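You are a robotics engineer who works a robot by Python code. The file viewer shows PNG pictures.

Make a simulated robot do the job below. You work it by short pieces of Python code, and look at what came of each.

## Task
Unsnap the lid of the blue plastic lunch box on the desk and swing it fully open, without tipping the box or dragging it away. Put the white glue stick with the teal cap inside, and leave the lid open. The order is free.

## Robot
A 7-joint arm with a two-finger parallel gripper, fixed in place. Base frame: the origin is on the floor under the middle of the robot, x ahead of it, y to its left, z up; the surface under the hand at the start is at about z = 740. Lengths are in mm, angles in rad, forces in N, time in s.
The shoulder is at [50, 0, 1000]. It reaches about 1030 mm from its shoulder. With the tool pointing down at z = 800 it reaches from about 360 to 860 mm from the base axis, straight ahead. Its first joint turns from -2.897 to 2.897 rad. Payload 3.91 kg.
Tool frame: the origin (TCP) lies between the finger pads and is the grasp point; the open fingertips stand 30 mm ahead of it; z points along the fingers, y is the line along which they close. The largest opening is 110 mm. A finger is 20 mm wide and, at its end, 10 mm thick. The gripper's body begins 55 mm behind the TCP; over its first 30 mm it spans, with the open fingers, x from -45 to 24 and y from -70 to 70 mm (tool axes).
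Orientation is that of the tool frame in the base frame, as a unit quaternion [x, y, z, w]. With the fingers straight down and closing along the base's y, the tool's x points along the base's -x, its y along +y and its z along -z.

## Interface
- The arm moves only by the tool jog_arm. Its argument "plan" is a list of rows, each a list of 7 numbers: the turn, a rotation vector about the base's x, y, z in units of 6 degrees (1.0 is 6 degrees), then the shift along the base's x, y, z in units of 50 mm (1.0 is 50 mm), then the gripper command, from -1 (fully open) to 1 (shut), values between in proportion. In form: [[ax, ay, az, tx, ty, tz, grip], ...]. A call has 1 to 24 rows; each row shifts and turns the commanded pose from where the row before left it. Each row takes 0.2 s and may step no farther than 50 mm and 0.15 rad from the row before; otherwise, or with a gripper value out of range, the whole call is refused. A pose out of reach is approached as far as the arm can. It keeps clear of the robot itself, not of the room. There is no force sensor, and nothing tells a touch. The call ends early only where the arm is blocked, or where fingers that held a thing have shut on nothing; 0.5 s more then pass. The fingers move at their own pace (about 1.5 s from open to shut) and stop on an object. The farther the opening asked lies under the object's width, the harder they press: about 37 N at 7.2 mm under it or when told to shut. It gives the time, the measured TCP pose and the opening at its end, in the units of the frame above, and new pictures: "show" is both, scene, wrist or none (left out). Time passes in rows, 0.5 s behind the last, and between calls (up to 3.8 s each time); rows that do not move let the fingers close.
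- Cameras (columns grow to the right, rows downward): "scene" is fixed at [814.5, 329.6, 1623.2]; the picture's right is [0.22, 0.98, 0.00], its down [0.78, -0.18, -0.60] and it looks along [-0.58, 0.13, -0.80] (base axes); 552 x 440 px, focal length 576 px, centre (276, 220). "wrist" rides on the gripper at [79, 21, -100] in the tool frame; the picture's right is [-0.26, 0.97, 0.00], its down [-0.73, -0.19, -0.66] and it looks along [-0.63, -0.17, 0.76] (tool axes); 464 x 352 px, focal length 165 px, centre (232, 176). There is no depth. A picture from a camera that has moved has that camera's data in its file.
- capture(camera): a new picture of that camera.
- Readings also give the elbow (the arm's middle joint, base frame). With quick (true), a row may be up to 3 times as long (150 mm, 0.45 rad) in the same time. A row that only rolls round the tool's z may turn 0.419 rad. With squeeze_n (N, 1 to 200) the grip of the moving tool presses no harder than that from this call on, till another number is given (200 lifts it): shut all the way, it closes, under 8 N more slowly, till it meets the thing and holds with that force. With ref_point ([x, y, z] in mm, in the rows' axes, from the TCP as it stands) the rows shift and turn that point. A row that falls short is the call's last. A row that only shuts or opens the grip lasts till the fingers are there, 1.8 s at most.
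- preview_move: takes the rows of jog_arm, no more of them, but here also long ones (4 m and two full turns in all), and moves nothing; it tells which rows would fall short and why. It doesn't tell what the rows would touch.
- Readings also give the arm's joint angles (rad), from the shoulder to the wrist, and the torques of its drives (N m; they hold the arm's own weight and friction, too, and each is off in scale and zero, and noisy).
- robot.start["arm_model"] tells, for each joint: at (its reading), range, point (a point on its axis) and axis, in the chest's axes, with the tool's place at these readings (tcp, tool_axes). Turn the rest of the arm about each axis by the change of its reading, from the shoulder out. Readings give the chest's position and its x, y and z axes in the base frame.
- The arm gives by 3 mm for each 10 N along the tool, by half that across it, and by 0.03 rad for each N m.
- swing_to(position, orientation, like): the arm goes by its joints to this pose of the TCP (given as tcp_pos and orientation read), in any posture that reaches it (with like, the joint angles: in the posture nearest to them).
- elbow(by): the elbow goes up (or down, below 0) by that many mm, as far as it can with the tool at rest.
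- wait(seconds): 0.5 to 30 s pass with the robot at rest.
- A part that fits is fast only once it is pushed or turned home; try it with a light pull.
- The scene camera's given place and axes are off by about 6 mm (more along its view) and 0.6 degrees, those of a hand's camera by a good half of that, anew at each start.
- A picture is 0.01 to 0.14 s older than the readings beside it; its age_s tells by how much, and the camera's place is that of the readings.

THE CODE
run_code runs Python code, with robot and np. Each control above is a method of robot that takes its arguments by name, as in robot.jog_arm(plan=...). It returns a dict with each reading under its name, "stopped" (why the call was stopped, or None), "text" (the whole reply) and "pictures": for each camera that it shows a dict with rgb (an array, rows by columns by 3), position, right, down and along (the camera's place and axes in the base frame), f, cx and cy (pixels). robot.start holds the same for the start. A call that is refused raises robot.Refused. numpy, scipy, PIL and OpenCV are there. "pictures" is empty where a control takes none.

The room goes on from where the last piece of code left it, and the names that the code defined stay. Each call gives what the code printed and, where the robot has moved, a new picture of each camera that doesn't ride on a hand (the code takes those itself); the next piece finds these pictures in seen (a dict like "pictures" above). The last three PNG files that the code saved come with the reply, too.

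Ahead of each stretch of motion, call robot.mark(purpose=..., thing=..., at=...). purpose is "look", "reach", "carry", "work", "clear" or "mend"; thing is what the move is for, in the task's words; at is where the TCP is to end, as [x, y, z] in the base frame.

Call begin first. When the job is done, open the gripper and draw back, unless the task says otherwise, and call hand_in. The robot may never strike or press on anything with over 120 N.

Request:
begin()

```text
The code runs in /workdir/runs/start0.
clock: 0.0
tcp_pos: [377.4, 298.3, 1093.2]
orientation: [-0.001, 1.0, 0.0, 0.0]
finger_gap: 110.1
joint angles: [-0.719, 0.045, 0.019, 1.923, -0.002, 1.173, 0.738]
joint torques: [0.22, -11.35, -1.17, -11.43, 0.07, 0.05, -0.04]
elbow: [93.8, 39.2, 1414.0]
chest position: [0.9, -0.8, 1001.2]
chest axes: [[1.0, 0.0, 0.0], [0.0, 1.0, -0.0001], [0.0, 0.0001, 1.0]]
at 0 s; pictures: scene
```

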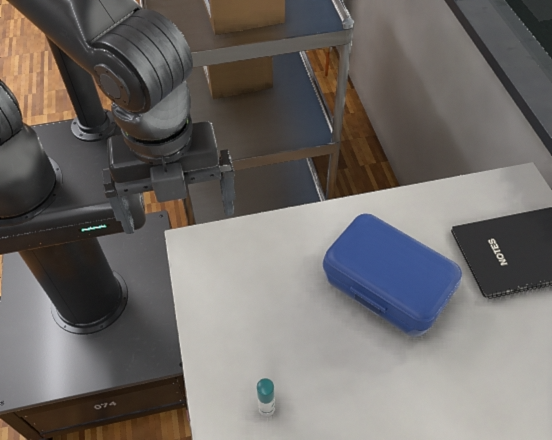

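```python
from PIL import Image
import cv2
print(robot.start.keys())
print(robot.start['arm_model'])
s=robot.capture(camera='scene'); w=robot.capture(camera='wrist')
print(s['text'])
S=s['pictures']['scene']; W=w['pictures']['wrist']
print({k:v for k,v in S.items() if k!='rgb'})
print({k:v for k,v in W.items() if k!='rgb'})
def crop(P,x0,y0,x1,y1,k,name):
    im=Image.fromarray(np.asarray(P['rgb']).astype(np.uint8)).crop((x0,y0,x1,y1)).resize(((x1-x0)*k,(y1-y0)*k),Image.BICUBIC); im.save(name)
crop(S,305,195,485,355,6,'a.png')
crop(S,236,360,296,430,10,'b.png')
crop(W,0,0,464,352,2,'c.png')
```

```text
dict_keys(['stopped', 'text', 'clock', 'tcp_pos', 'orientation', 'finger_gap', 'joint angles', 'joint torques', 'elbow', 'chest position', 'chest axes', 'pictures', 'arm_model'])
{'at': [-0.71855, 0.04625, 0.01885, 1.92265, -0.00105, 1.17269, 0.73775], 'range': [[-2.86234, 2.86234], [-1.46608, 2.05949], [-2.56563, 2.56563], [0.03491, 2.56563], [-2.86234, 2.86234], [-2.00713, 2.00713], [-3.00197, 3.00197]], 'point': [[50.0, 0.0, -179.8], [50.0, -0.1, 0.2], [54.3, 3.8, 126.1], [93.8, 39.3, 418.0], [192.5, 129.0, 404.8], [378.1, 297.6, 299.4], [378.1, 297.6, 229.4]], 'axis': [[0.0, 0.0001, -1.0], [-0.6583, 0.7528, 0.0], [0.0348, 0.0304, 0.9989], [-0.6724, 0.7402, 0.0009], [0.6821, 0.6201, -0.3876], [-0.6727, 0.7399, -0.0001], [0.0001, 0.0, -1.0]], 'slides': [False, False, False, False, False, False, False], 'tcp': [378.1, 297.6, 94.4], 'tool_axes': [[-1.0, 0.0, -0.0001], [0.0, 1.0, 0.0], [0.0001, 0.0, -1.0]]}
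taken
{'position': array([ 814.5,  329.6, 1623.2]), 'right': array([0.2206, 0.9754, 0.    ]), 'down': array([ 0.7821, -0.1769, -0.5976]), 'along': array([-0.5829,  0.1318, -0.8018]), 'f': 576.4, 'cx': 276.0, 'cy': 220.0, 'age_s': 0.084}
{'position': array([ 298.4,  318.3, 1194. ]), 'right': array([ 2.574e-01,  9.663e-01, -9.000e-04]), 'down': array([ 0.7299, -0.1938,  0.6555]), 'along': array([ 0.6332, -0.1694, -0.7552]), 'f': 164.8, 'cx': 232.0, 'cy': 176.0, 'age_s': 0.094}
at 0 s; pictures: a.png, b.png, c.png
```

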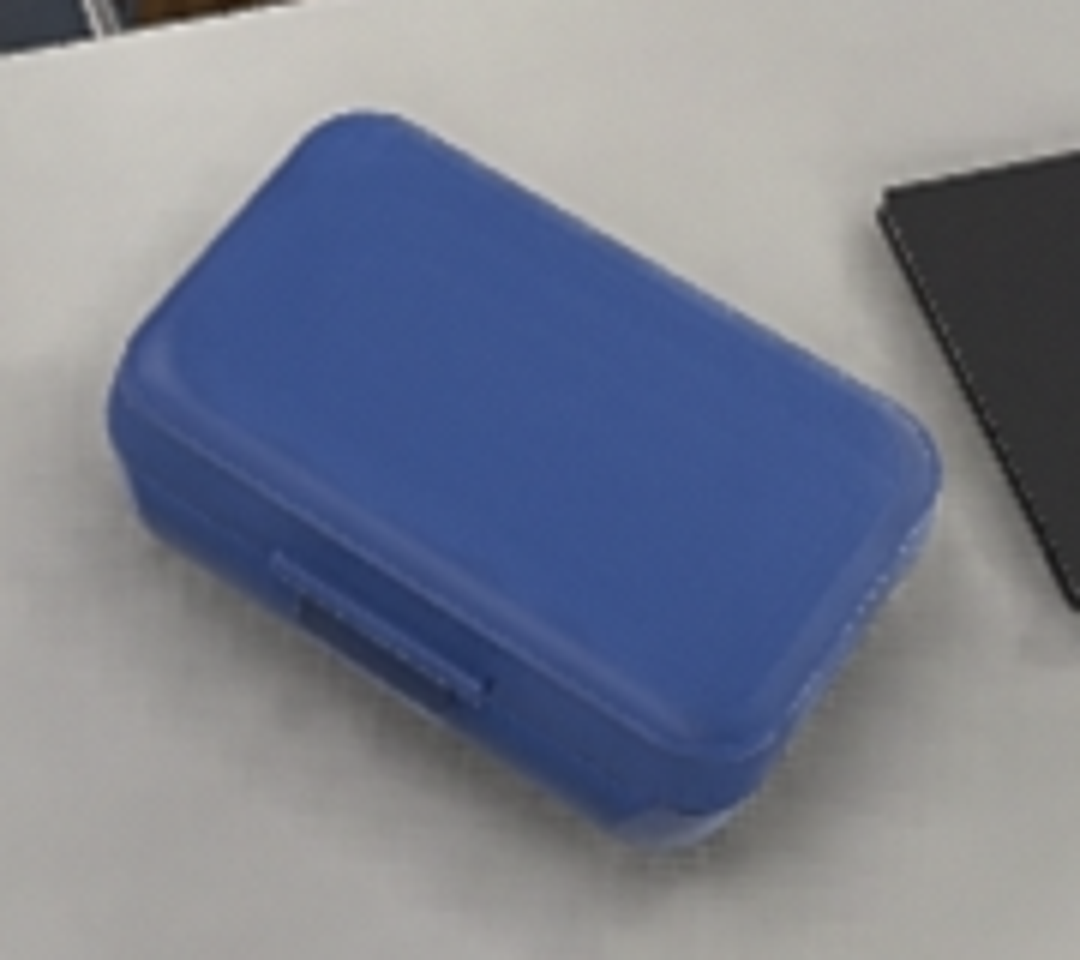

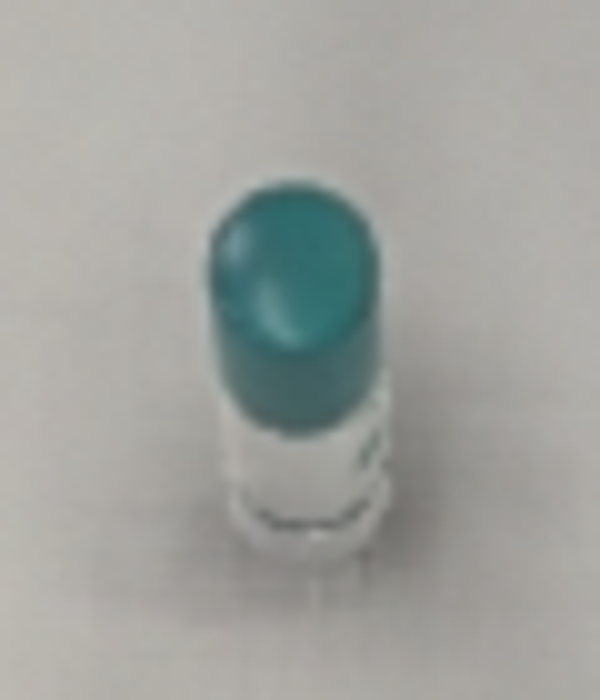

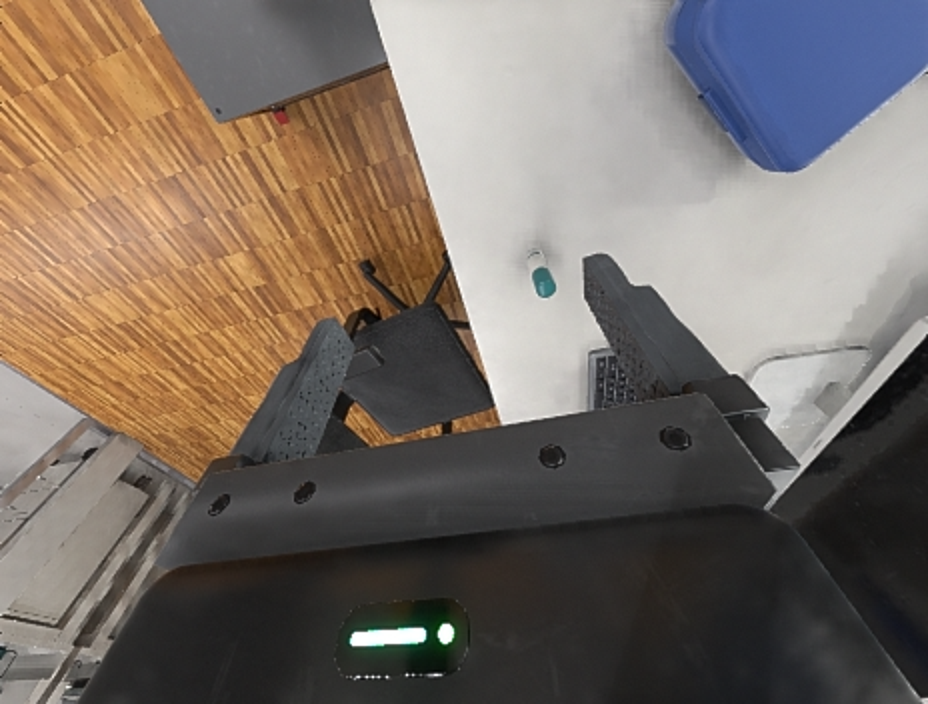

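```python
def ray(P,u,v):
    d=P['along']+P['right']*(u-P['cx'])/P['f']+P['down']*(v-P['cy'])/P['f']
    return np.array(P['position'],float),d/np.linalg.norm(d)
def onz(P,u,v,z):
    o,d=ray(P,u,v); return o+d*(z-o[2])/d[2]
def proj(P,X):
    X=np.array(X,float)-P['position']; z=X@P['along']
    return np.stack([P['cx']+P['f']*(X@P['right'])/z,P['cy']+P['f']*(X@P['down'])/z],-1)
def tri(*obs):
    A=np.zeros((3,3));b=np.zeros(3);rs=[]
    for P,u,v in obs:
        o,d=ray(P,u,v);M=np.eye(3)-np.outer(d,d);A+=M;b+=M@o;rs.append((o,M))
    X=np.linalg.solve(A,b); return X.round(1),[round(np.linalg.norm(M@(X-o)),1) for o,M in rs]
np.set_printoptions(suppress=True,precision=3)
print('glue top',tri((S,236+29.5,360+26.5),(W,545/2,288/2)))
print('glue base',tri((S,236+31,360+49),(W,535/2,258/2)), onz(S,236+31,360+49,740))
for z in (790,800,810):
    print(z,[onz(S,305+u/6,195+v/6,z).round() for u,v in [(350,85),(90,390),(735,790),(965,445),(272,565),(485,695)]])
print([onz(S,305+u/6,195+v/6,740).round() for u,v in [(150,530),(620,840)]])
print('desk',[onz(S,u,v,740).round() for u,v in [(165,231),(532,163),(193,440)]])
print('book',[onz(S,u,v,750).round() for u,v in [(452,227),(486,296),(552,207)]])
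crop(W,320,0,464,110,7,'a.png')
crop(W,250,110,300,160,14,'b.png')
crop(S,0,0,552,440,2,'c.png')
```

```text
glue top (array([523.6, 370.9, 835.7]), [np.float64(9.6), np.float64(9.6)])
glue base (array([525.8, 371.9, 747.9]), [np.float64(9.1), np.float64(9.1)]) [522.479 381.441 740.   ]
790 [array([220., 628., 790.]), array([309., 521., 790.]), array([467., 654., 790.]), array([381., 757., 790.]), array([375., 555., 790.]), array([426., 599., 790.])]
800 [array([227., 624., 800.]), array([315., 519., 800.]), array([471., 650., 800.]), array([386., 752., 800.]), array([380., 552., 800.]), array([431., 596., 800.])]
810 [array([234., 621., 810.]), array([321., 517., 810.]), array([476., 646., 810.]), array([392., 747., 810.]), array([386., 550., 810.]), array([435., 593., 810.])]
[array([330., 537., 740.]), array([454., 637., 740.])]
desk [array([151., 265., 740.]), array([ 146., 1022.,  740.]), array([543., 264., 740.])]
book [array([268., 791., 750.]), array([418., 790., 750.]), array([266., 997., 750.])]
at 0 s; pictures: a.png, b.png, c.png
```

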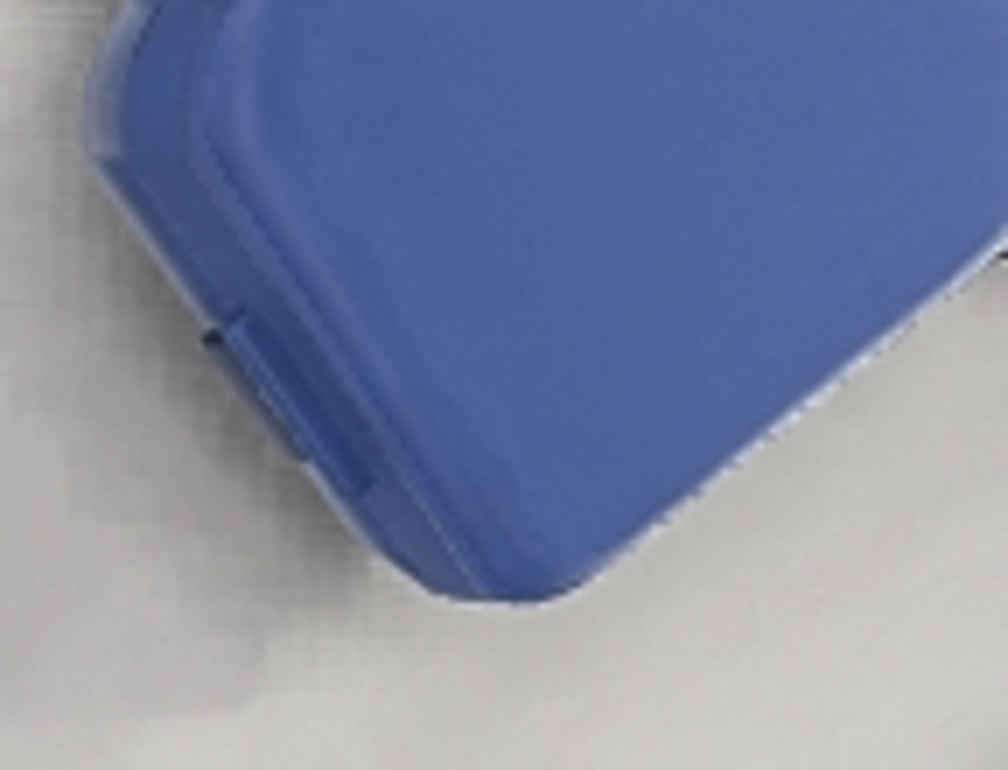

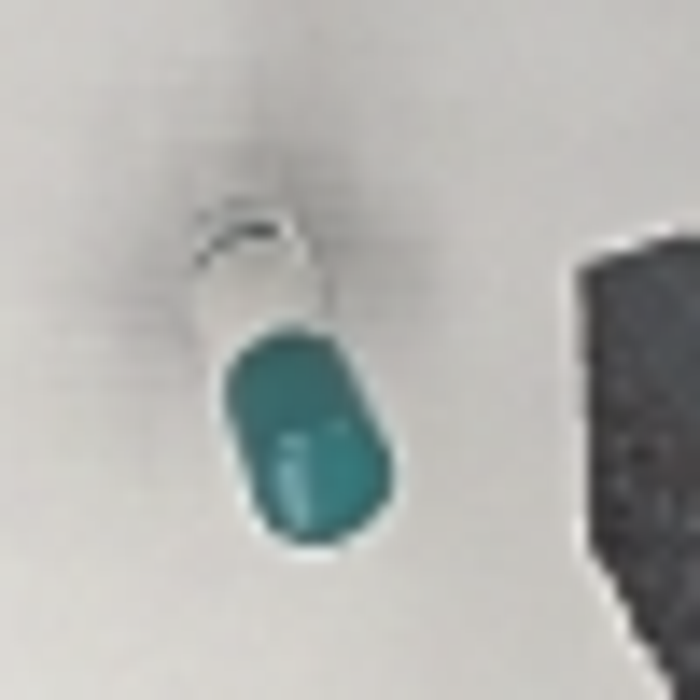

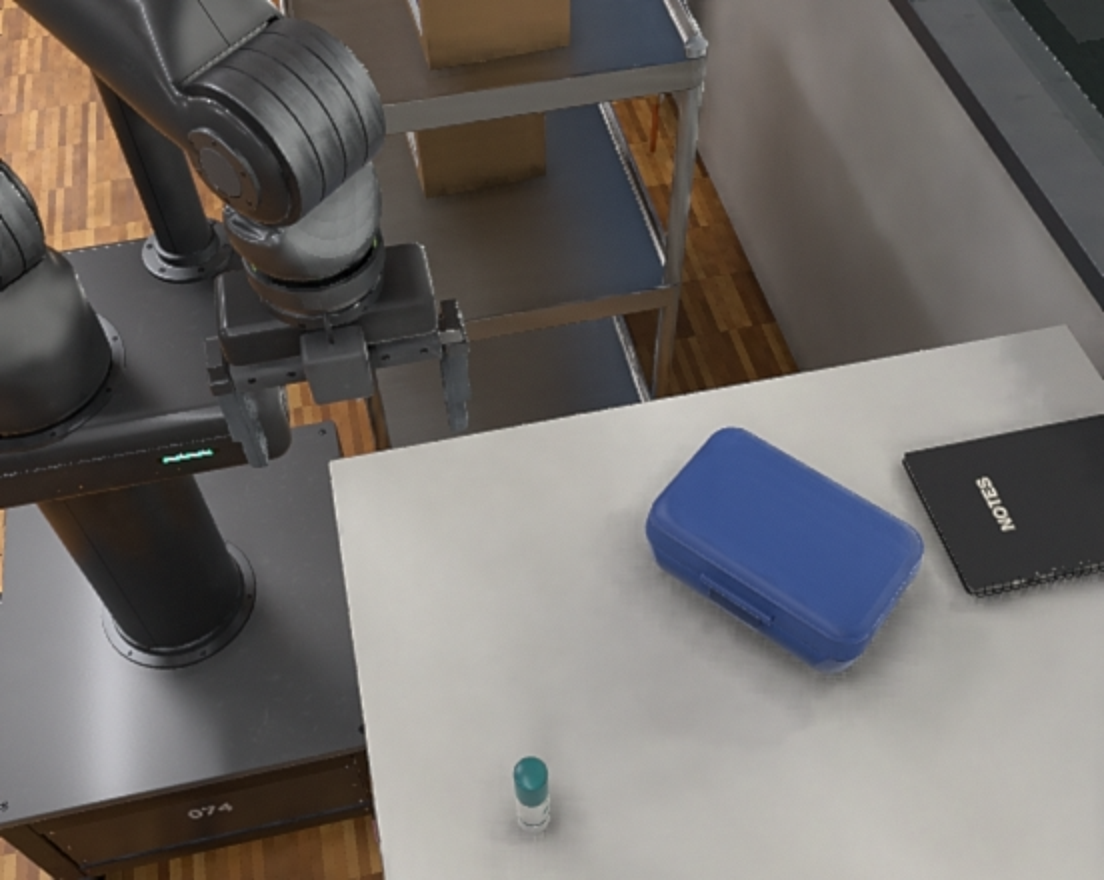

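```python
from scipy.spatial.transform import Rotation as R
from PIL import ImageDraw
def avg(cam,n=6):
    Ps=[robot.capture(camera=cam)['pictures'][cam] for i in range(n)]
    P=dict(Ps[-1]); P['rgb']=np.mean([np.asarray(p['rgb'],float) for p in Ps],0); return P
def crop(P,x0,y0,x1,y1,k,name,lo=0,hi=255,pts=None,lines=None):
    a=np.asarray(P['rgb'],np.float32)[y0:y1,x0:x1]
    a=cv2.resize(a,None,fx=k,fy=k,interpolation=cv2.INTER_CUBIC)
    a=np.clip((a-lo)/(hi-lo)*255,0,255).astype(np.uint8)
    im=Image.fromarray(a); d=ImageDraw.Draw(im)
    if pts is not None:
        for X in pts:
            u,v=(proj(P,X)-[x0,y0])*k; d.ellipse([u-3,v-3,u+3,v+3],outline=(255,0,0))
    if lines is not None:
        for L in lines:
            q=(proj(P,np.array(L))-[x0,y0])*k; d.line([tuple(p) for p in q],fill=(255,255,0))
    im.save(name)
S0=avg('scene',3); W0=avg('wrist',3)
crop(S0,315,205,470,345,7,'a.png',20,170)
t=np.array(robot.start['tcp_pos'])
tips=[t+[dx,dy,-30] for dx in(-10,10) for dy in (-65,-55,55,65)]
crop(S0,95,130,250,245,7,'b.png',0,200,pts=tips)
crop(W0,130,100,360,240,4,'c.png',0,200,pts=tips)
```

```text
at 0 s; pictures: a.png, b.png, c.png
```

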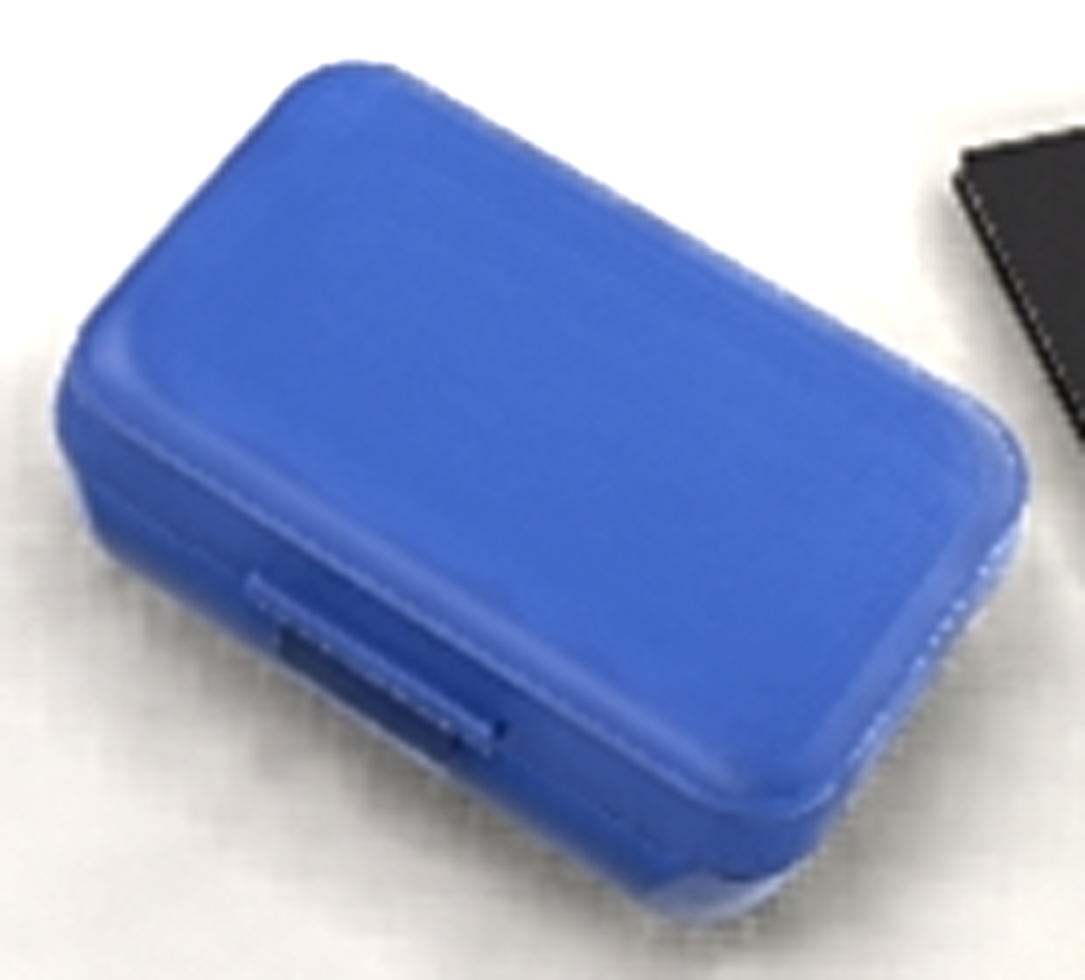

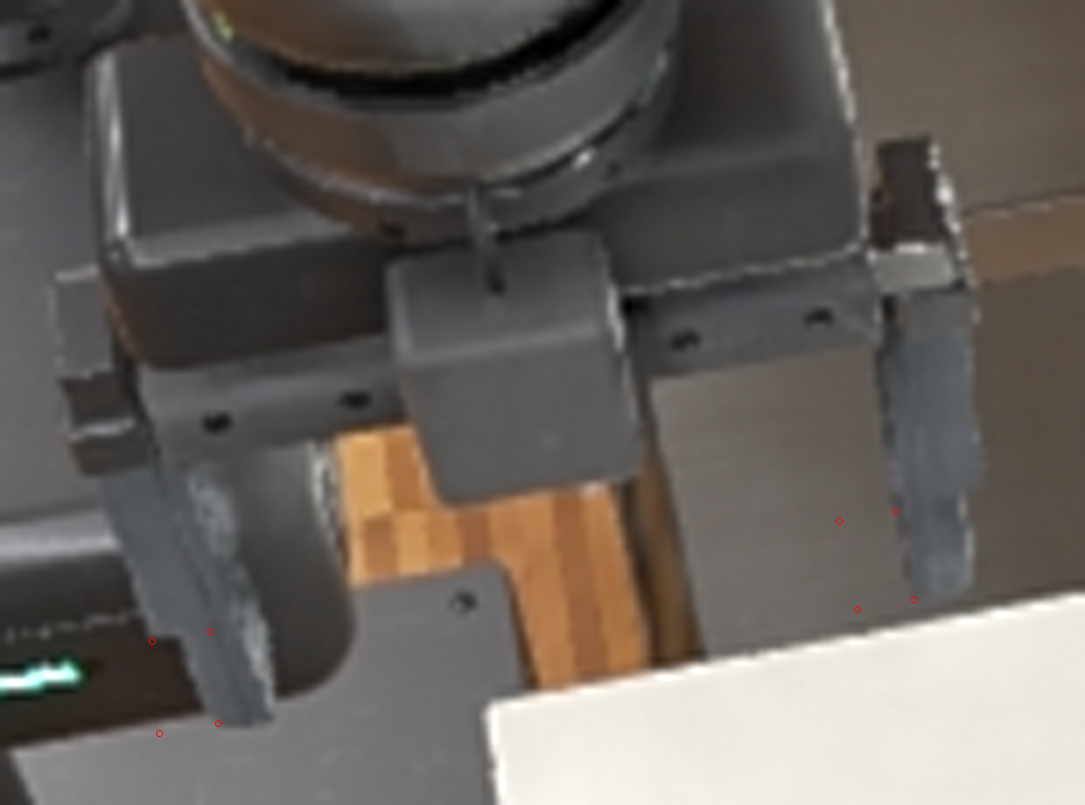

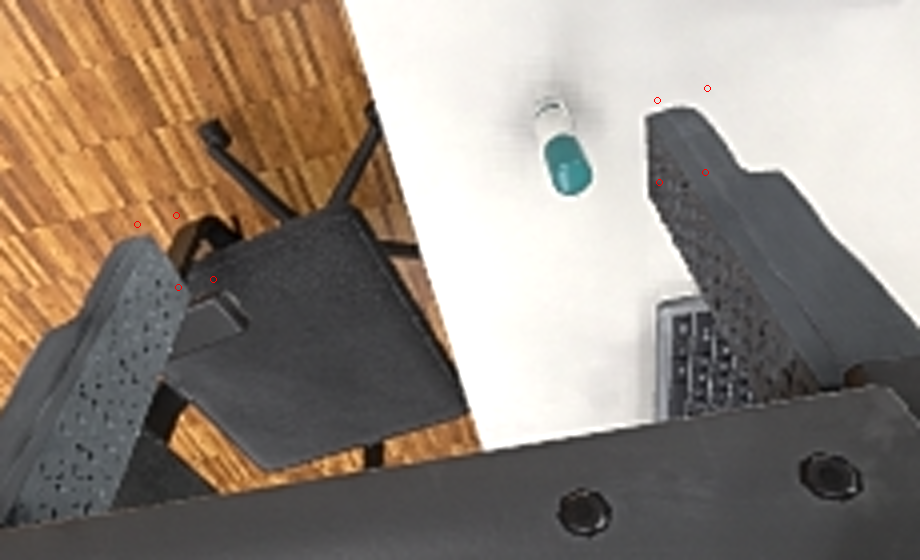

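```python
def fixS(P):
    P=dict(P); P['cx']=276+7.9; P['cy']=220-0.8; return P
Sc=fixS(S0)
print('tab L',tri((Sc,315+250/7,205+585/7),(W0,320+232/7,325/7)))
print('tab R',tri((Sc,315+492/7,205+740/7),(W0,320+358/7,497/7)))
print('glue top',tri((Sc,236+29.5,360+26.5),(W0,250+318/14,110+478/14)))
cur=dict(p=np.array(robot.start['tcp_pos'],float),R=R.from_quat(robot.start['orientation']),g=-1.0)
def rows_for(wps,start=None,vmax=35,wmax=0.12,ease=True):
    st=start or cur; p,Rr,g=st['p'].copy(),st['R'],st['g']; rows=[]
    for wp in wps:
        p1=np.array(wp[0],float); R1=wp[1] if wp[1] is not None else Rr; g1=wp[2] if wp[2] is not None else g
        rv=(R1*Rr.inv()).as_rotvec(); d=p1-p
        n=wp[3] if len(wp)>3 else max(1,int(np.ceil(max(np.linalg.norm(d)/vmax,np.linalg.norm(rv)/wmax))))
        for i in range(n): rows.append([*(np.degrees(rv)/6/n),*(d/50/n),g1])
        p,Rr,g=p1,R1,g1
    return [[float(x) for x in r] for r in rows],dict(p=p,R=Rr,g=g)
log=[]
def go(wps,show='both',**kw):
    global cur,last
    rk={k:kw.pop(k) for k in ('vmax','wmax') if k in kw}
    rows,end=rows_for(wps,**rk)
    for i in range(0,len(rows),24):
        last=robot.jog_arm(plan=rows[i:i+24],show=show if i+24>=len(rows) else 'none',**kw)
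        if last['stopped']: 
            print('STOPPED',last['text']); cur=dict(p=np.array(last['tcp_pos'],float),R=R.from_quat(last['orientation']),g=end['g']); log.append(last); return last
    cur=end; log.append(last)
    print('rows',len(rows),'t',last['clock'],'tcp',last['tcp_pos'],'err',(np.array(last['tcp_pos'])-cur['p']).round(1),'rot err',(R.from_quat(last['orientation'])*cur['R'].inv()).as_rotvec().round(3),'gap',last['finger_gap'])
    print(' q',last['joint angles'],'tau',last['joint torques'],'elbow',last['elbow'])
    return last
def prev(wps,**kw):
    rows,end=rows_for(wps,**kw); r=robot.preview_move(plan=rows); print(r['text']); return r
Z=np.array([0,0,1.])
yaw=np.radians(39.5); a=np.array([np.cos(yaw),np.sin(yaw),0]); n=np.array([a[1],-a[0],0])
def ori(th,nn=None):
    nn=n if nn is None else nn; th=np.radians(th)
    z=-nn*np.cos(th)-Z*np.sin(th); x=-nn*np.sin(th)+Z*np.cos(th)
    return R.from_matrix(np.stack([x,np.cross(z,x),z],1))
tab=np.array([392,568,780.])
R1=ori(28); tip=tab+n*55; tip[2]=785
p1=tip-R1.apply([0,0,30]); print(p1)
prev([(p1,R1,1,1),(p1-n*55-Z*20,R1,1,1),(p1-n*100+Z*100,R1,1,1),(p1-n*200+Z*120,ori(45),1,1),(p1-n*290+Z*10,ori(70),1,1)])
```

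```text
tab L (array([376. , 539.5, 793.5]), [np.float64(2.6), np.float64(2.6)])
tab R (array([428.5, 581.4, 796.5]), [np.float64(2.1), np.float64(2.1)])
glue top (array([522.6, 365.4, 837.9]), [np.float64(3.9), np.float64(3.9)])
[443.833 505.122 799.084]
every row is in reach
at 0 s; pictures: scene
```

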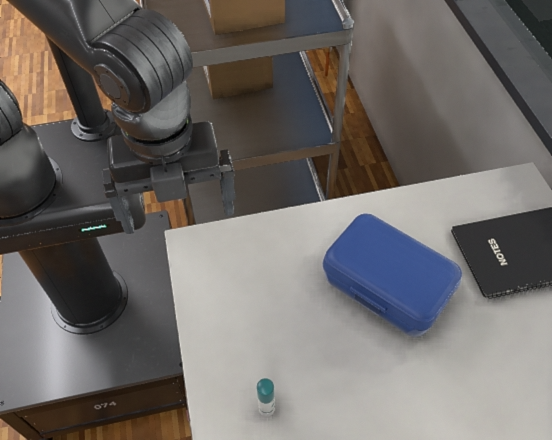

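```python
def ori2(th,aa=None):
    aa=a if aa is None else aa; nn=np.array([aa[1],-aa[0],0]); th=np.radians(th)
    z=-nn*np.cos(th)-Z*np.sin(th); x=-aa
    return R.from_matrix(np.stack([x,np.cross(z,x),z],1))
def gcmd(gap): return 1-2*gap/110
tab=np.array([402,560,793.])
R1=ori2(30); tip=tab+n*45; tip[2]=802
p1=tip-R1.apply([0,-25,30]); print(p1)
mid=cur['p']*0.35+p1*0.65+np.array([0,15,20]); 
Rm=R.from_rotvec((R1*cur['R'].inv()).as_rotvec()*0.8)*cur['R']
wps=[(mid,Rm,gcmd(50)),(p1,R1,gcmd(50),5)]
r=prev(wps)
if 'every row' in r['text']:
    robot.mark(purpose='reach',thing='tab of the lunch box lid',at=p1.tolist())
    r=go(wps)
    W1=r['pictures']['wrist']; S1=fixS(r['pictures']['scene'])
    crop(W1,0,0,464,352,3,'a.png')
```

```text
[439.198 514.875 838.651]
every row is in reach
rows 14 t 3.3 tcp [439.2, 517.8, 839.1] err [0.  2.9 0.4] rot err [0.002 0.001 0.004] gap 50.3
 q [-0.419, 0.925, 0.333, 1.583, 0.972, 1.021, -0.747] tau [-0.2, -24.79, 3.07, -8.55, 0.74, 0.66, -0.01] elbow [373.0, 156.5, 1224.1]
at 3 s; pictures: scene, a.png
```

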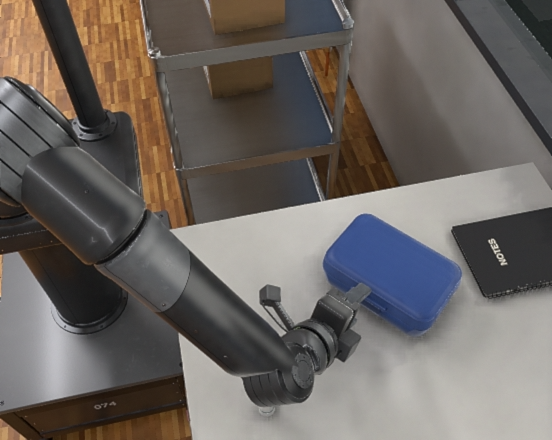

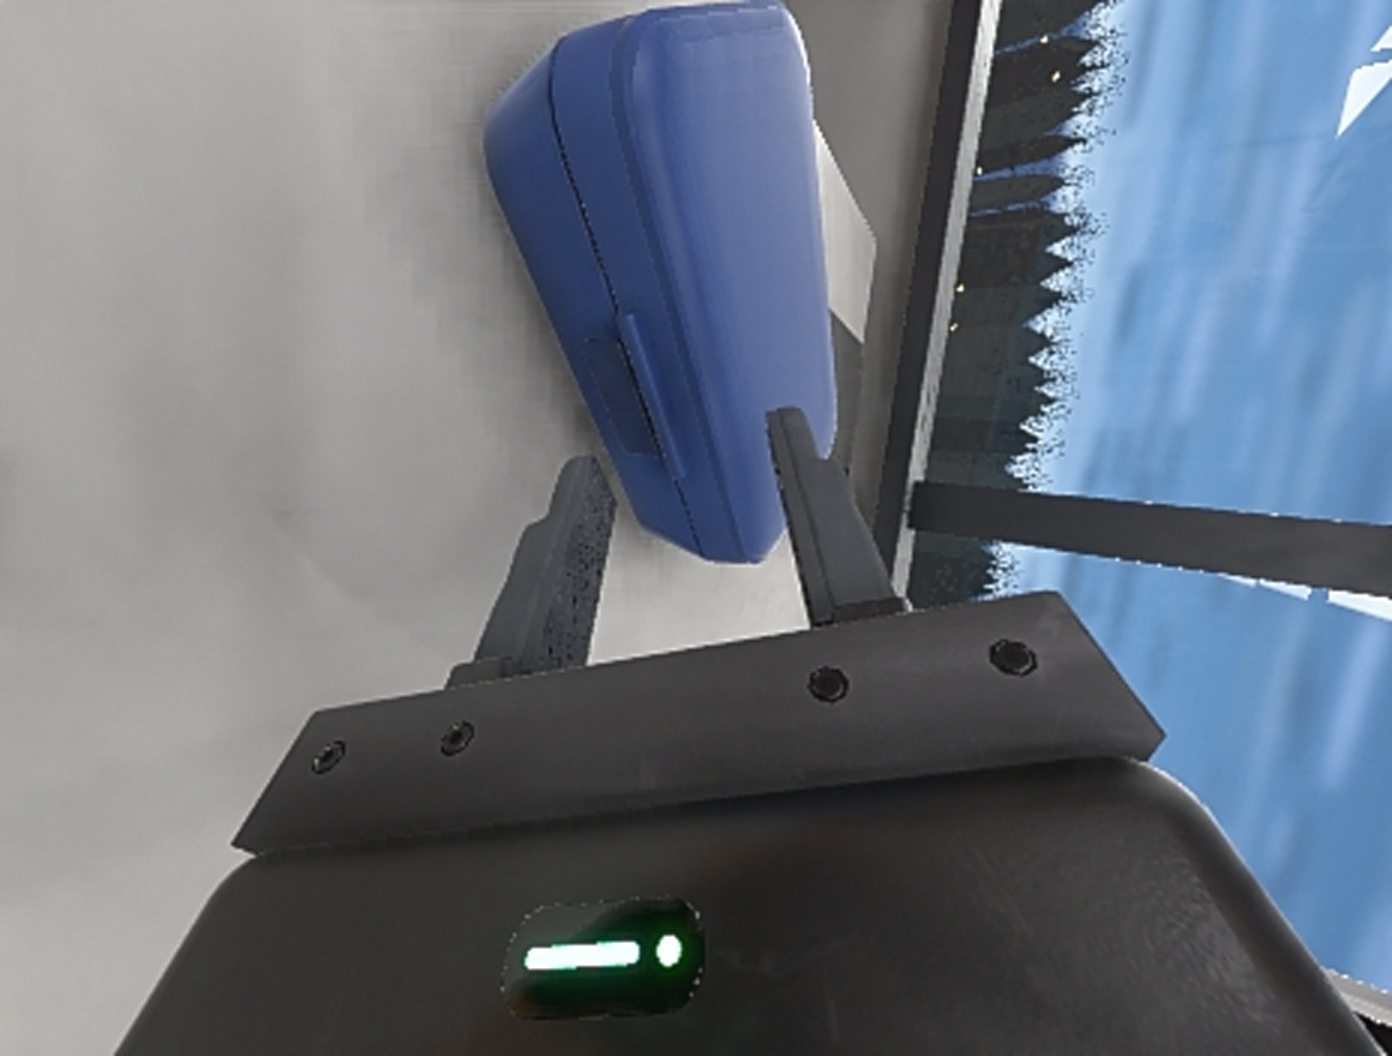

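```python
W1=avg('wrist',4); S1=fixS(avg('scene',2))
print({k:v for k,v in W1.items() if k!='rgb'})
crop(W1,175,90,255,175,12,'a.png',20,150)
crop(W1,150,0,290,200,5,'b.png',20,190)
crop(S1,240,260,420,430,6,'c.png',0,200)
r=robot.capture(camera='wrist'); print(r.keys())
```

```text
{'position': array([426.8, 409.2, 907.4]), 'right': array([-0.109,  0.534,  0.838]), 'down': array([ 0.986, -0.048,  0.159]), 'along': array([ 0.125,  0.844, -0.521]), 'f': 164.8, 'cx': 232.0, 'cy': 176.0, 'age_s': 0.069}
dict_keys(['stopped', 'text', 'taken', 'pictures'])
at 3 s; pictures: a.png, b.png, c.png
```

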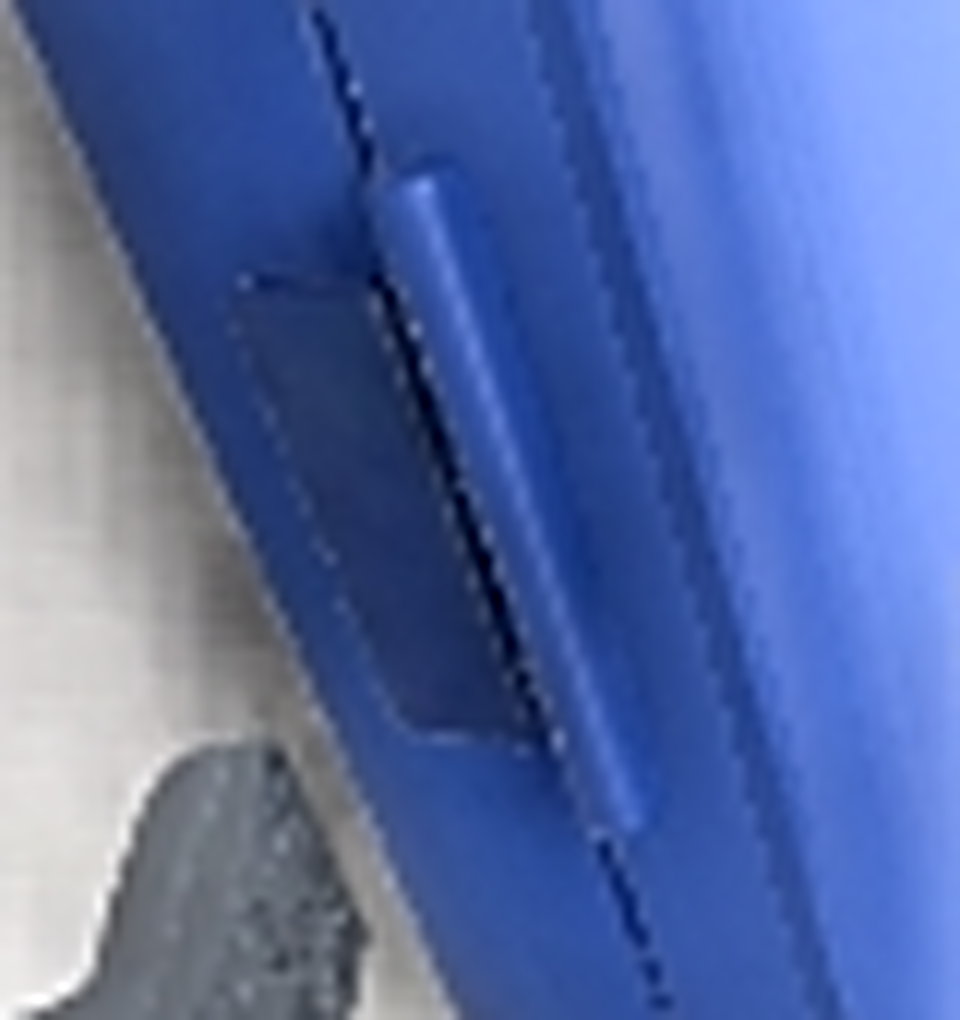

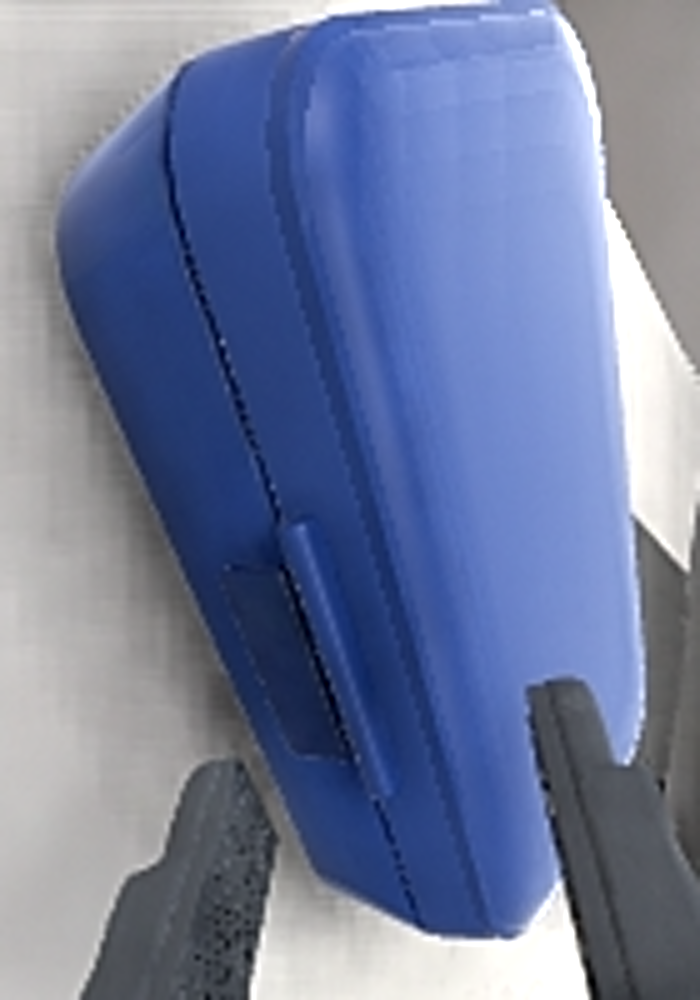

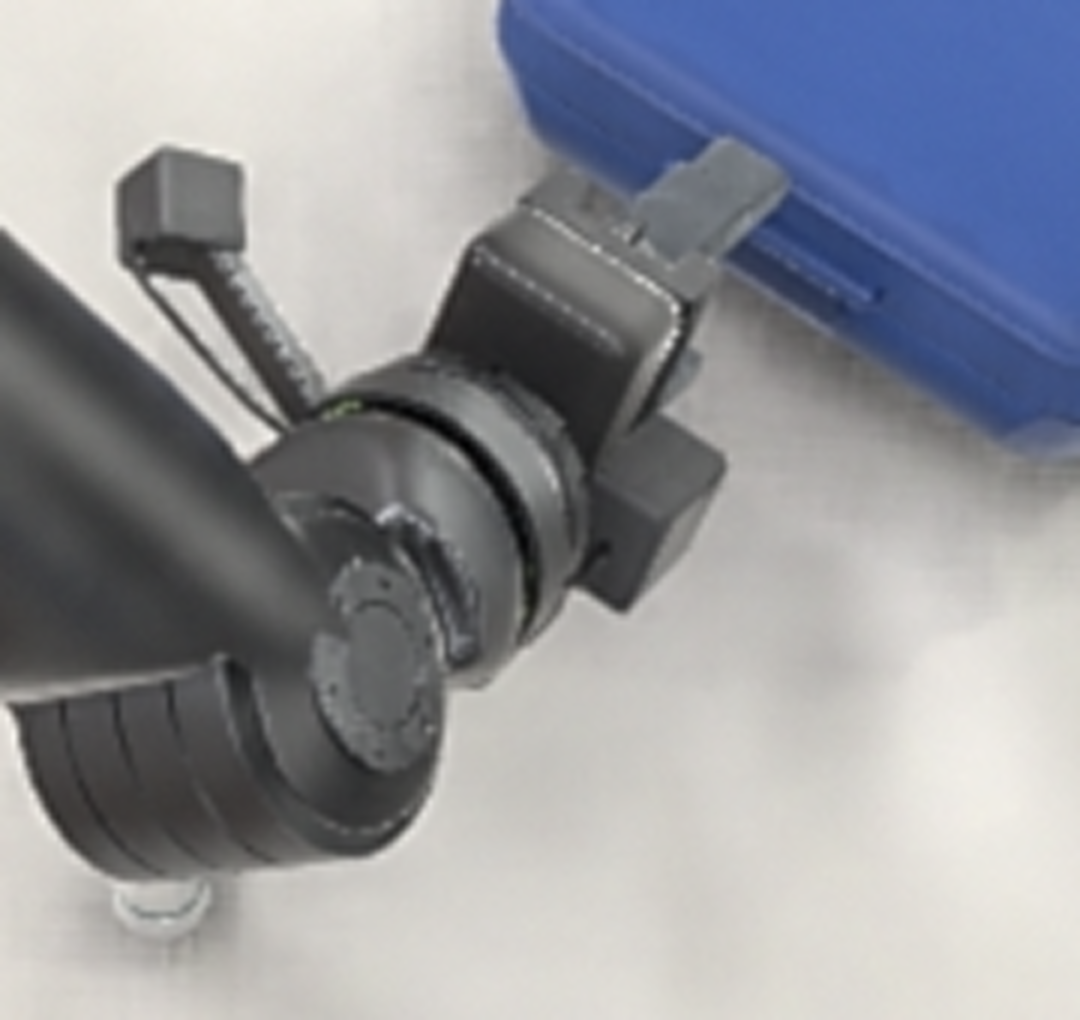

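```python
from scipy.optimize import least_squares
T0=(np.array(robot.start['tcp_pos'],float),R.from_quat(robot.start['orientation']))
T1=(np.array(last['tcp_pos'],float),R.from_quat(last['orientation']))
def rawS(P):
    P=dict(P);P['cx']=276.;P['cy']=220.;return P
def corrS(P,c):
    P=rawS(P); Q=R.from_rotvec(c[3:6]); P['position']=P['position']+c[:3]
    for k in('right','down','along'): P[k]=Q.apply(P[k])
    return P
def corrW(P,T,c):
    P=dict(P); Q=R.from_rotvec(T[1].apply(c[3:6])); P['position']=P['position']+T[1].apply(c[:3])
    for k in('right','down','along'): P[k]=Q.apply(P[k])
    return P
def tp(T,x): return T[0]+T[1].apply(x)
def px(x0,y0,k,u,v): return np.array([x0+u/k,y0+v/k])
def linedist(P,A,B,uv):
    p,q=proj(P,A),proj(P,B); d=(q-p)/np.linalg.norm(q-p); e=uv-p; return d[0]*e[1]-d[1]*e[0]
names='bx by bz yaw Lh d t Ph Pz gx gy gz fw sx sz y1 y2 hz zd'.split()
x0=np.r_[np.zeros(12),398,565,785,yaw,33,7,5,24,20,522,367,838,9,12,-62,25,48,20,740]
def res(x,verbose=False):
    cs,cw=x[:6],x[6:12]; v=dict(zip(names,x[12:]))
    s=corrS(S0,cs); w0=corrW(W0,T0,cw); w1=corrW(W1,T1,cw)
    aa=np.array([np.cos(v['yaw']),np.sin(v['yaw']),0]); nn=np.array([aa[1],-aa[0],0]); o=np.array([v['bx'],v['by'],v['bz']])
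    B=lambda i,j,k:o+aa*i+nn*j+Z*k
    r=[cs[:3]/6,cs[3:]/0.008,cw[:3]/3,cw[3:]/0.005]
    def ob(P,X,uv,sg=0.5): r.append((proj(P,X)-uv)/sg)
    fw=v['fw']; r.append([(fw-9)/1])
    ob(w0,tp(T0,[fw,55,30]),px(130,100,4,647,116),.7); ob(w0,tp(T0,[-fw,55,30]),px(130,100,4,648,195),.7)
    ob(w0,tp(T0,[fw,-55,30]),px(130,100,4,152,236),.7); ob(w0,tp(T0,[-fw,-55,30]),px(130,100,4,191,295),.7)
    ob(w1,tp(T1,[fw,25.15,30]),px(150,0,5,527,687),.7)
    ob(w1,tp(T1,[fw,-25.15,30]),px(175,90,12,274,738),.7); ob(w1,tp(T1,[-fw,-25.15,30]),px(175,90,12,367,935),.7)
    for y,uv in zip((-v['y2'],-v['y1'],v['y1'],v['y2']),[(328,757),(457,737),(828,684),(1014,657)]): ob(w1,tp(T1,[v['sx'],y,v['sz']]),px(0,0,3,*uv),.7)
    for y,uv in zip((-v['y2'],-v['y1'],v['y1'],v['y2']),[(217,421),(355,399),(685,340),(820,317)]): ob(s,tp(T0,[-v['sx'],y,v['sz']]),px(95,130,7,*uv),.7)
    ob(s,tp(T0,[-fw,-55,30]),px(95,130,7,273,719),1); ob(s,tp(T0,[-fw,55,30]),px(95,130,7,915,600),1)
    ob(s,tp(T1,[0,33,30]),px(240,260,6,757,157),1.2)
    # lip top outer corners
    L=B(-v['Lh'],v['d'],v['t']); Rr=B(v['Lh'],v['d'],v['t'])
    ob(s,L,px(315,205,7,248,588),.7); ob(s,Rr,px(315,205,7,492,742),.7)
    ob(w0,L,px(320,0,7,228,325),.7); ob(w0,Rr,px(320,0,7,358,497),.7)
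    ob(w1,L,px(175,90,12,418,178),.7); ob(w1,Rr,px(175,90,12,636,830),.7)
    ob(w1,B(-v['Lh'],0,v['t']),px(175,90,12,455,170),1); ob(w0,B(-v['Lh'],0,v['t']),px(320,0,7,245,313),.7); ob(s,B(-v['Lh'],0,v['t']),px(315,205,7,260,570),.7); ob(s,B(v['Lh'],0,v['t']),px(315,205,7,505,720),.7)
    for uv in [(200,285),(245,430),(272,500),(385,820),(412,900)]: r.append([linedist(w1,B(-50,0,0),B(50,0,0),px(150,0,5,*uv))/.5])
    for uv in [(130,505),(200,552),(560,785),(650,843)]: r.append([linedist(s,B(-50,0,0),B(50,0,0),px(315,205,7,*uv))/1])
    ob(w1,B(-v['Ph'],0,-v['Pz']),px(175,90,12,222,285),1); ob(w1,B(v['Ph'],0,-v['Pz']),px(175,90,12,405,735),1)
    ob(s,B(-v['Ph'],0,-v['Pz']),px(315,205,7,278,660),1.5); ob(w0,B(-v['Ph'],0,-v['Pz']),px(320,0,7,203,340),1.5)
    G=np.array([v['gx'],v['gy'],v['gz']]); ob(s,G,px(236,360,10,295,265)); ob(w0,G,px(250,110,14,318,478))
    G0=np.array([v['gx'],v['gy'],v['zd']]); ob(s,G0,px(236,360,10,310,495),1); ob(w0,G0,px(250,110,14,248,258),1)
    r.append([(v['zd']-740)/3])
    if verbose: print([np.round(q,1).tolist() for q in r])
    return np.concatenate([np.ravel(q) for q in r])
sol=least_squares(res,x0,x_scale=np.r_[[6]*3,[.01]*3,[3]*3,[.005]*3,1,1,1,.01,[1]*15])
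sd=np.sqrt(np.diag(np.linalg.inv(sol.jac.T@sol.jac)))
print(sol.cost,sol.x[:12]); print({k:(round(x,3),round(e,2)) for k,x,e in zip(names,sol.x[12:].tolist(),sd[12:].tolist())}); res(sol.x,True)
cs,cw=sol.x[:6],sol.x[6:12]; V=dict(zip(names,sol.x[12:]))
yaw=V['yaw']; a=np.array([np.cos(yaw),np.sin(yaw),0]); n=np.array([a[1],-a[0],0]); O=np.array([V['bx'],V['by'],V['bz']])
def B(i,j,k): return O+a*i+n*j+Z*k
def toB(X): X=np.array(X)-O; return np.array([X@a,X@n,X[2]])
def rrect(L,D,rad,z,ins=0):
    pts=[]
    for (ci,cj,a0) in [(L/2-rad,-rad,0),(-L/2+rad,-rad,90),(-L/2+rad,-D+rad,180),(L/2-rad,-D+rad,270)]:
        for t in np.radians(np.linspace(a0,a0+90,7)): pts.append(B(ci+(rad-ins)*np.cos(t),cj+(rad-ins)*np.sin(t),z))
    return pts+[pts[0]]
Ls=[rrect(196,128,22,0),rrect(196,128,22,18),rrect(196,128,22,740-O[2],4)]
crop(corrS(S0,cs),315,205,470,345,7,'a.png',20,200,lines=Ls)
crop(corrW(W1,T1,cw),150,0,290,200,5,'b.png',20,190,lines=Ls)
crop(corrW(W0,T0,cw),320,0,464,110,7,'c.png',20,190,lines=Ls)
print('lower tip',toB(tp(T1,[0,-25,30])))
```

```text
Traceback (most recent call last):
  File "code7", line 53, in <module>
    sd=np.sqrt(np.diag(np.linalg.inv(sol.jac.T@sol.jac)))
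                       ~~~~~~~~~~~~~^^^^^^^^^^^^^^^^^^^
numpy.linalg.LinAlgError: Singular matrix
at 3 s; pictures: none, as the robot has not moved
```

```python
sd=np.sqrt(np.diag(np.linalg.inv(sol.jac.T@sol.jac+1e-6*np.eye(len(x0)))))
print(sol.cost,sol.x[:12]); print({k:(round(x,3),round(e,2)) for k,x,e in zip(names,sol.x[12:].tolist(),sd[12:].tolist())}); res(sol.x,True)
cs,cw=sol.x[:6],sol.x[6:12]; V=dict(zip(names,sol.x[12:]))
yaw=V['yaw']; a=np.array([np.cos(yaw),np.sin(yaw),0]); n=np.array([a[1],-a[0],0]); O=np.array([V['bx'],V['by'],V['bz']])
def B(i,j,k): return O+a*i+n*j+Z*k
def toB(X): X=np.array(X)-O; return np.array([X@a,X@n,X[2]])
def rrect(L,D,rad,z,ins=0):
    pts=[]
    for (ci,cj,a0) in [(L/2-rad,-rad,0),(-L/2+rad,-rad,90),(-L/2+rad,-D+rad,180),(L/2-rad,-D+rad,270)]:
        for t in np.radians(np.linspace(a0,a0+90,7)): pts.append(B(ci+(rad-ins)*np.cos(t),cj+(rad-ins)*np.sin(t),z))
    return pts+[pts[0]]
Ls=[rrect(196,128,22,0),rrect(196,128,22,18),rrect(196,128,22,740-O[2],4)]
crop(corrS(S0,cs),315,205,470,345,7,'a.png',20,200,lines=Ls)
crop(corrW(W1,T1,cw),150,0,290,200,5,'b.png',20,190,lines=Ls)
crop(corrW(W0,T0,cw),320,0,464,110,7,'c.png',20,190,lines=Ls)
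print('lower tip',toB(tp(T1,[0,-25,30])))
```

```text
25.056315207467215 [ 0.611 -3.571  0.426 -0.011  0.001 -0.    -0.211  1.47   5.302 -0.012
 -0.001 -0.003]
{'bx': (400.59, 0.67), 'by': (566.069, 1.43), 'bz': (786.952, 1.26), 'yaw': (0.687, 0.01), 'Lh': (33.39, 0.42), 'd': (3.972, 0.71), 't': (7.859, 0.79), 'Ph': (24.705, 0.83), 'Pz': (22.125, 1.17), 'gx': (522.722, 1.02), 'gy': (368.362, 0.98), 'gz': (834.81, 2.07), 'fw': (9.54, 0.27), 'sx': (22.706, 0.72), 'sz': (-61.588, 0.62), 'y1': (25.241, 0.3), 'y2': (46.261, 0.46), 'hz': (8334.453, 1000.0), 'zd': (740.767, 2.47)}
[[0.1, -0.6, 0.1], [-1.4, 0.1, -0.0], [-0.1, 0.5, 1.8], [-2.3, -0.2, -0.5], [0.5], [0.5, -0.4], [1.0, -0.5], [1.7, -1.0], [1.5, -0.1], [-2.4, 1.0], [-0.6, 0.1], [-0.6, 0.1], [-0.2, 0.5], [0.2, 0.8], [0.0, -0.3], [-0.4, -0.6], [-0.3, 0.5], [0.1, -0.1], [0.1, -0.0], [0.3, -0.2], [0.5, -0.4], [-0.5, -0.3], [0.1, 1.2], [0.2, -1.0], [0.4, -0.7], [1.5, 1.0], [-0.8, 0.4], [-0.1, 0.4], [0.1, 0.6], [-1.0, -0.7], [0.9, 0.4], [-0.3, 0.3], [-0.4, 1.3], [-1.0], [1.1], [0.2], [-0.3], [0.1], [-0.4], [-0.1], [0.4], [0.5], [-0.0, -0.5], [-0.1, -1.1], [-0.1, -0.6], [0.2, -0.8], [-0.2, 0.4], [0.8, 0.1], [-0.0, -0.5], [-1.1, -0.9], [0.3]]
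lower tip [-0.836 48.259 15.523]
at 3 s; pictures: a.png, b.png, c.png
```

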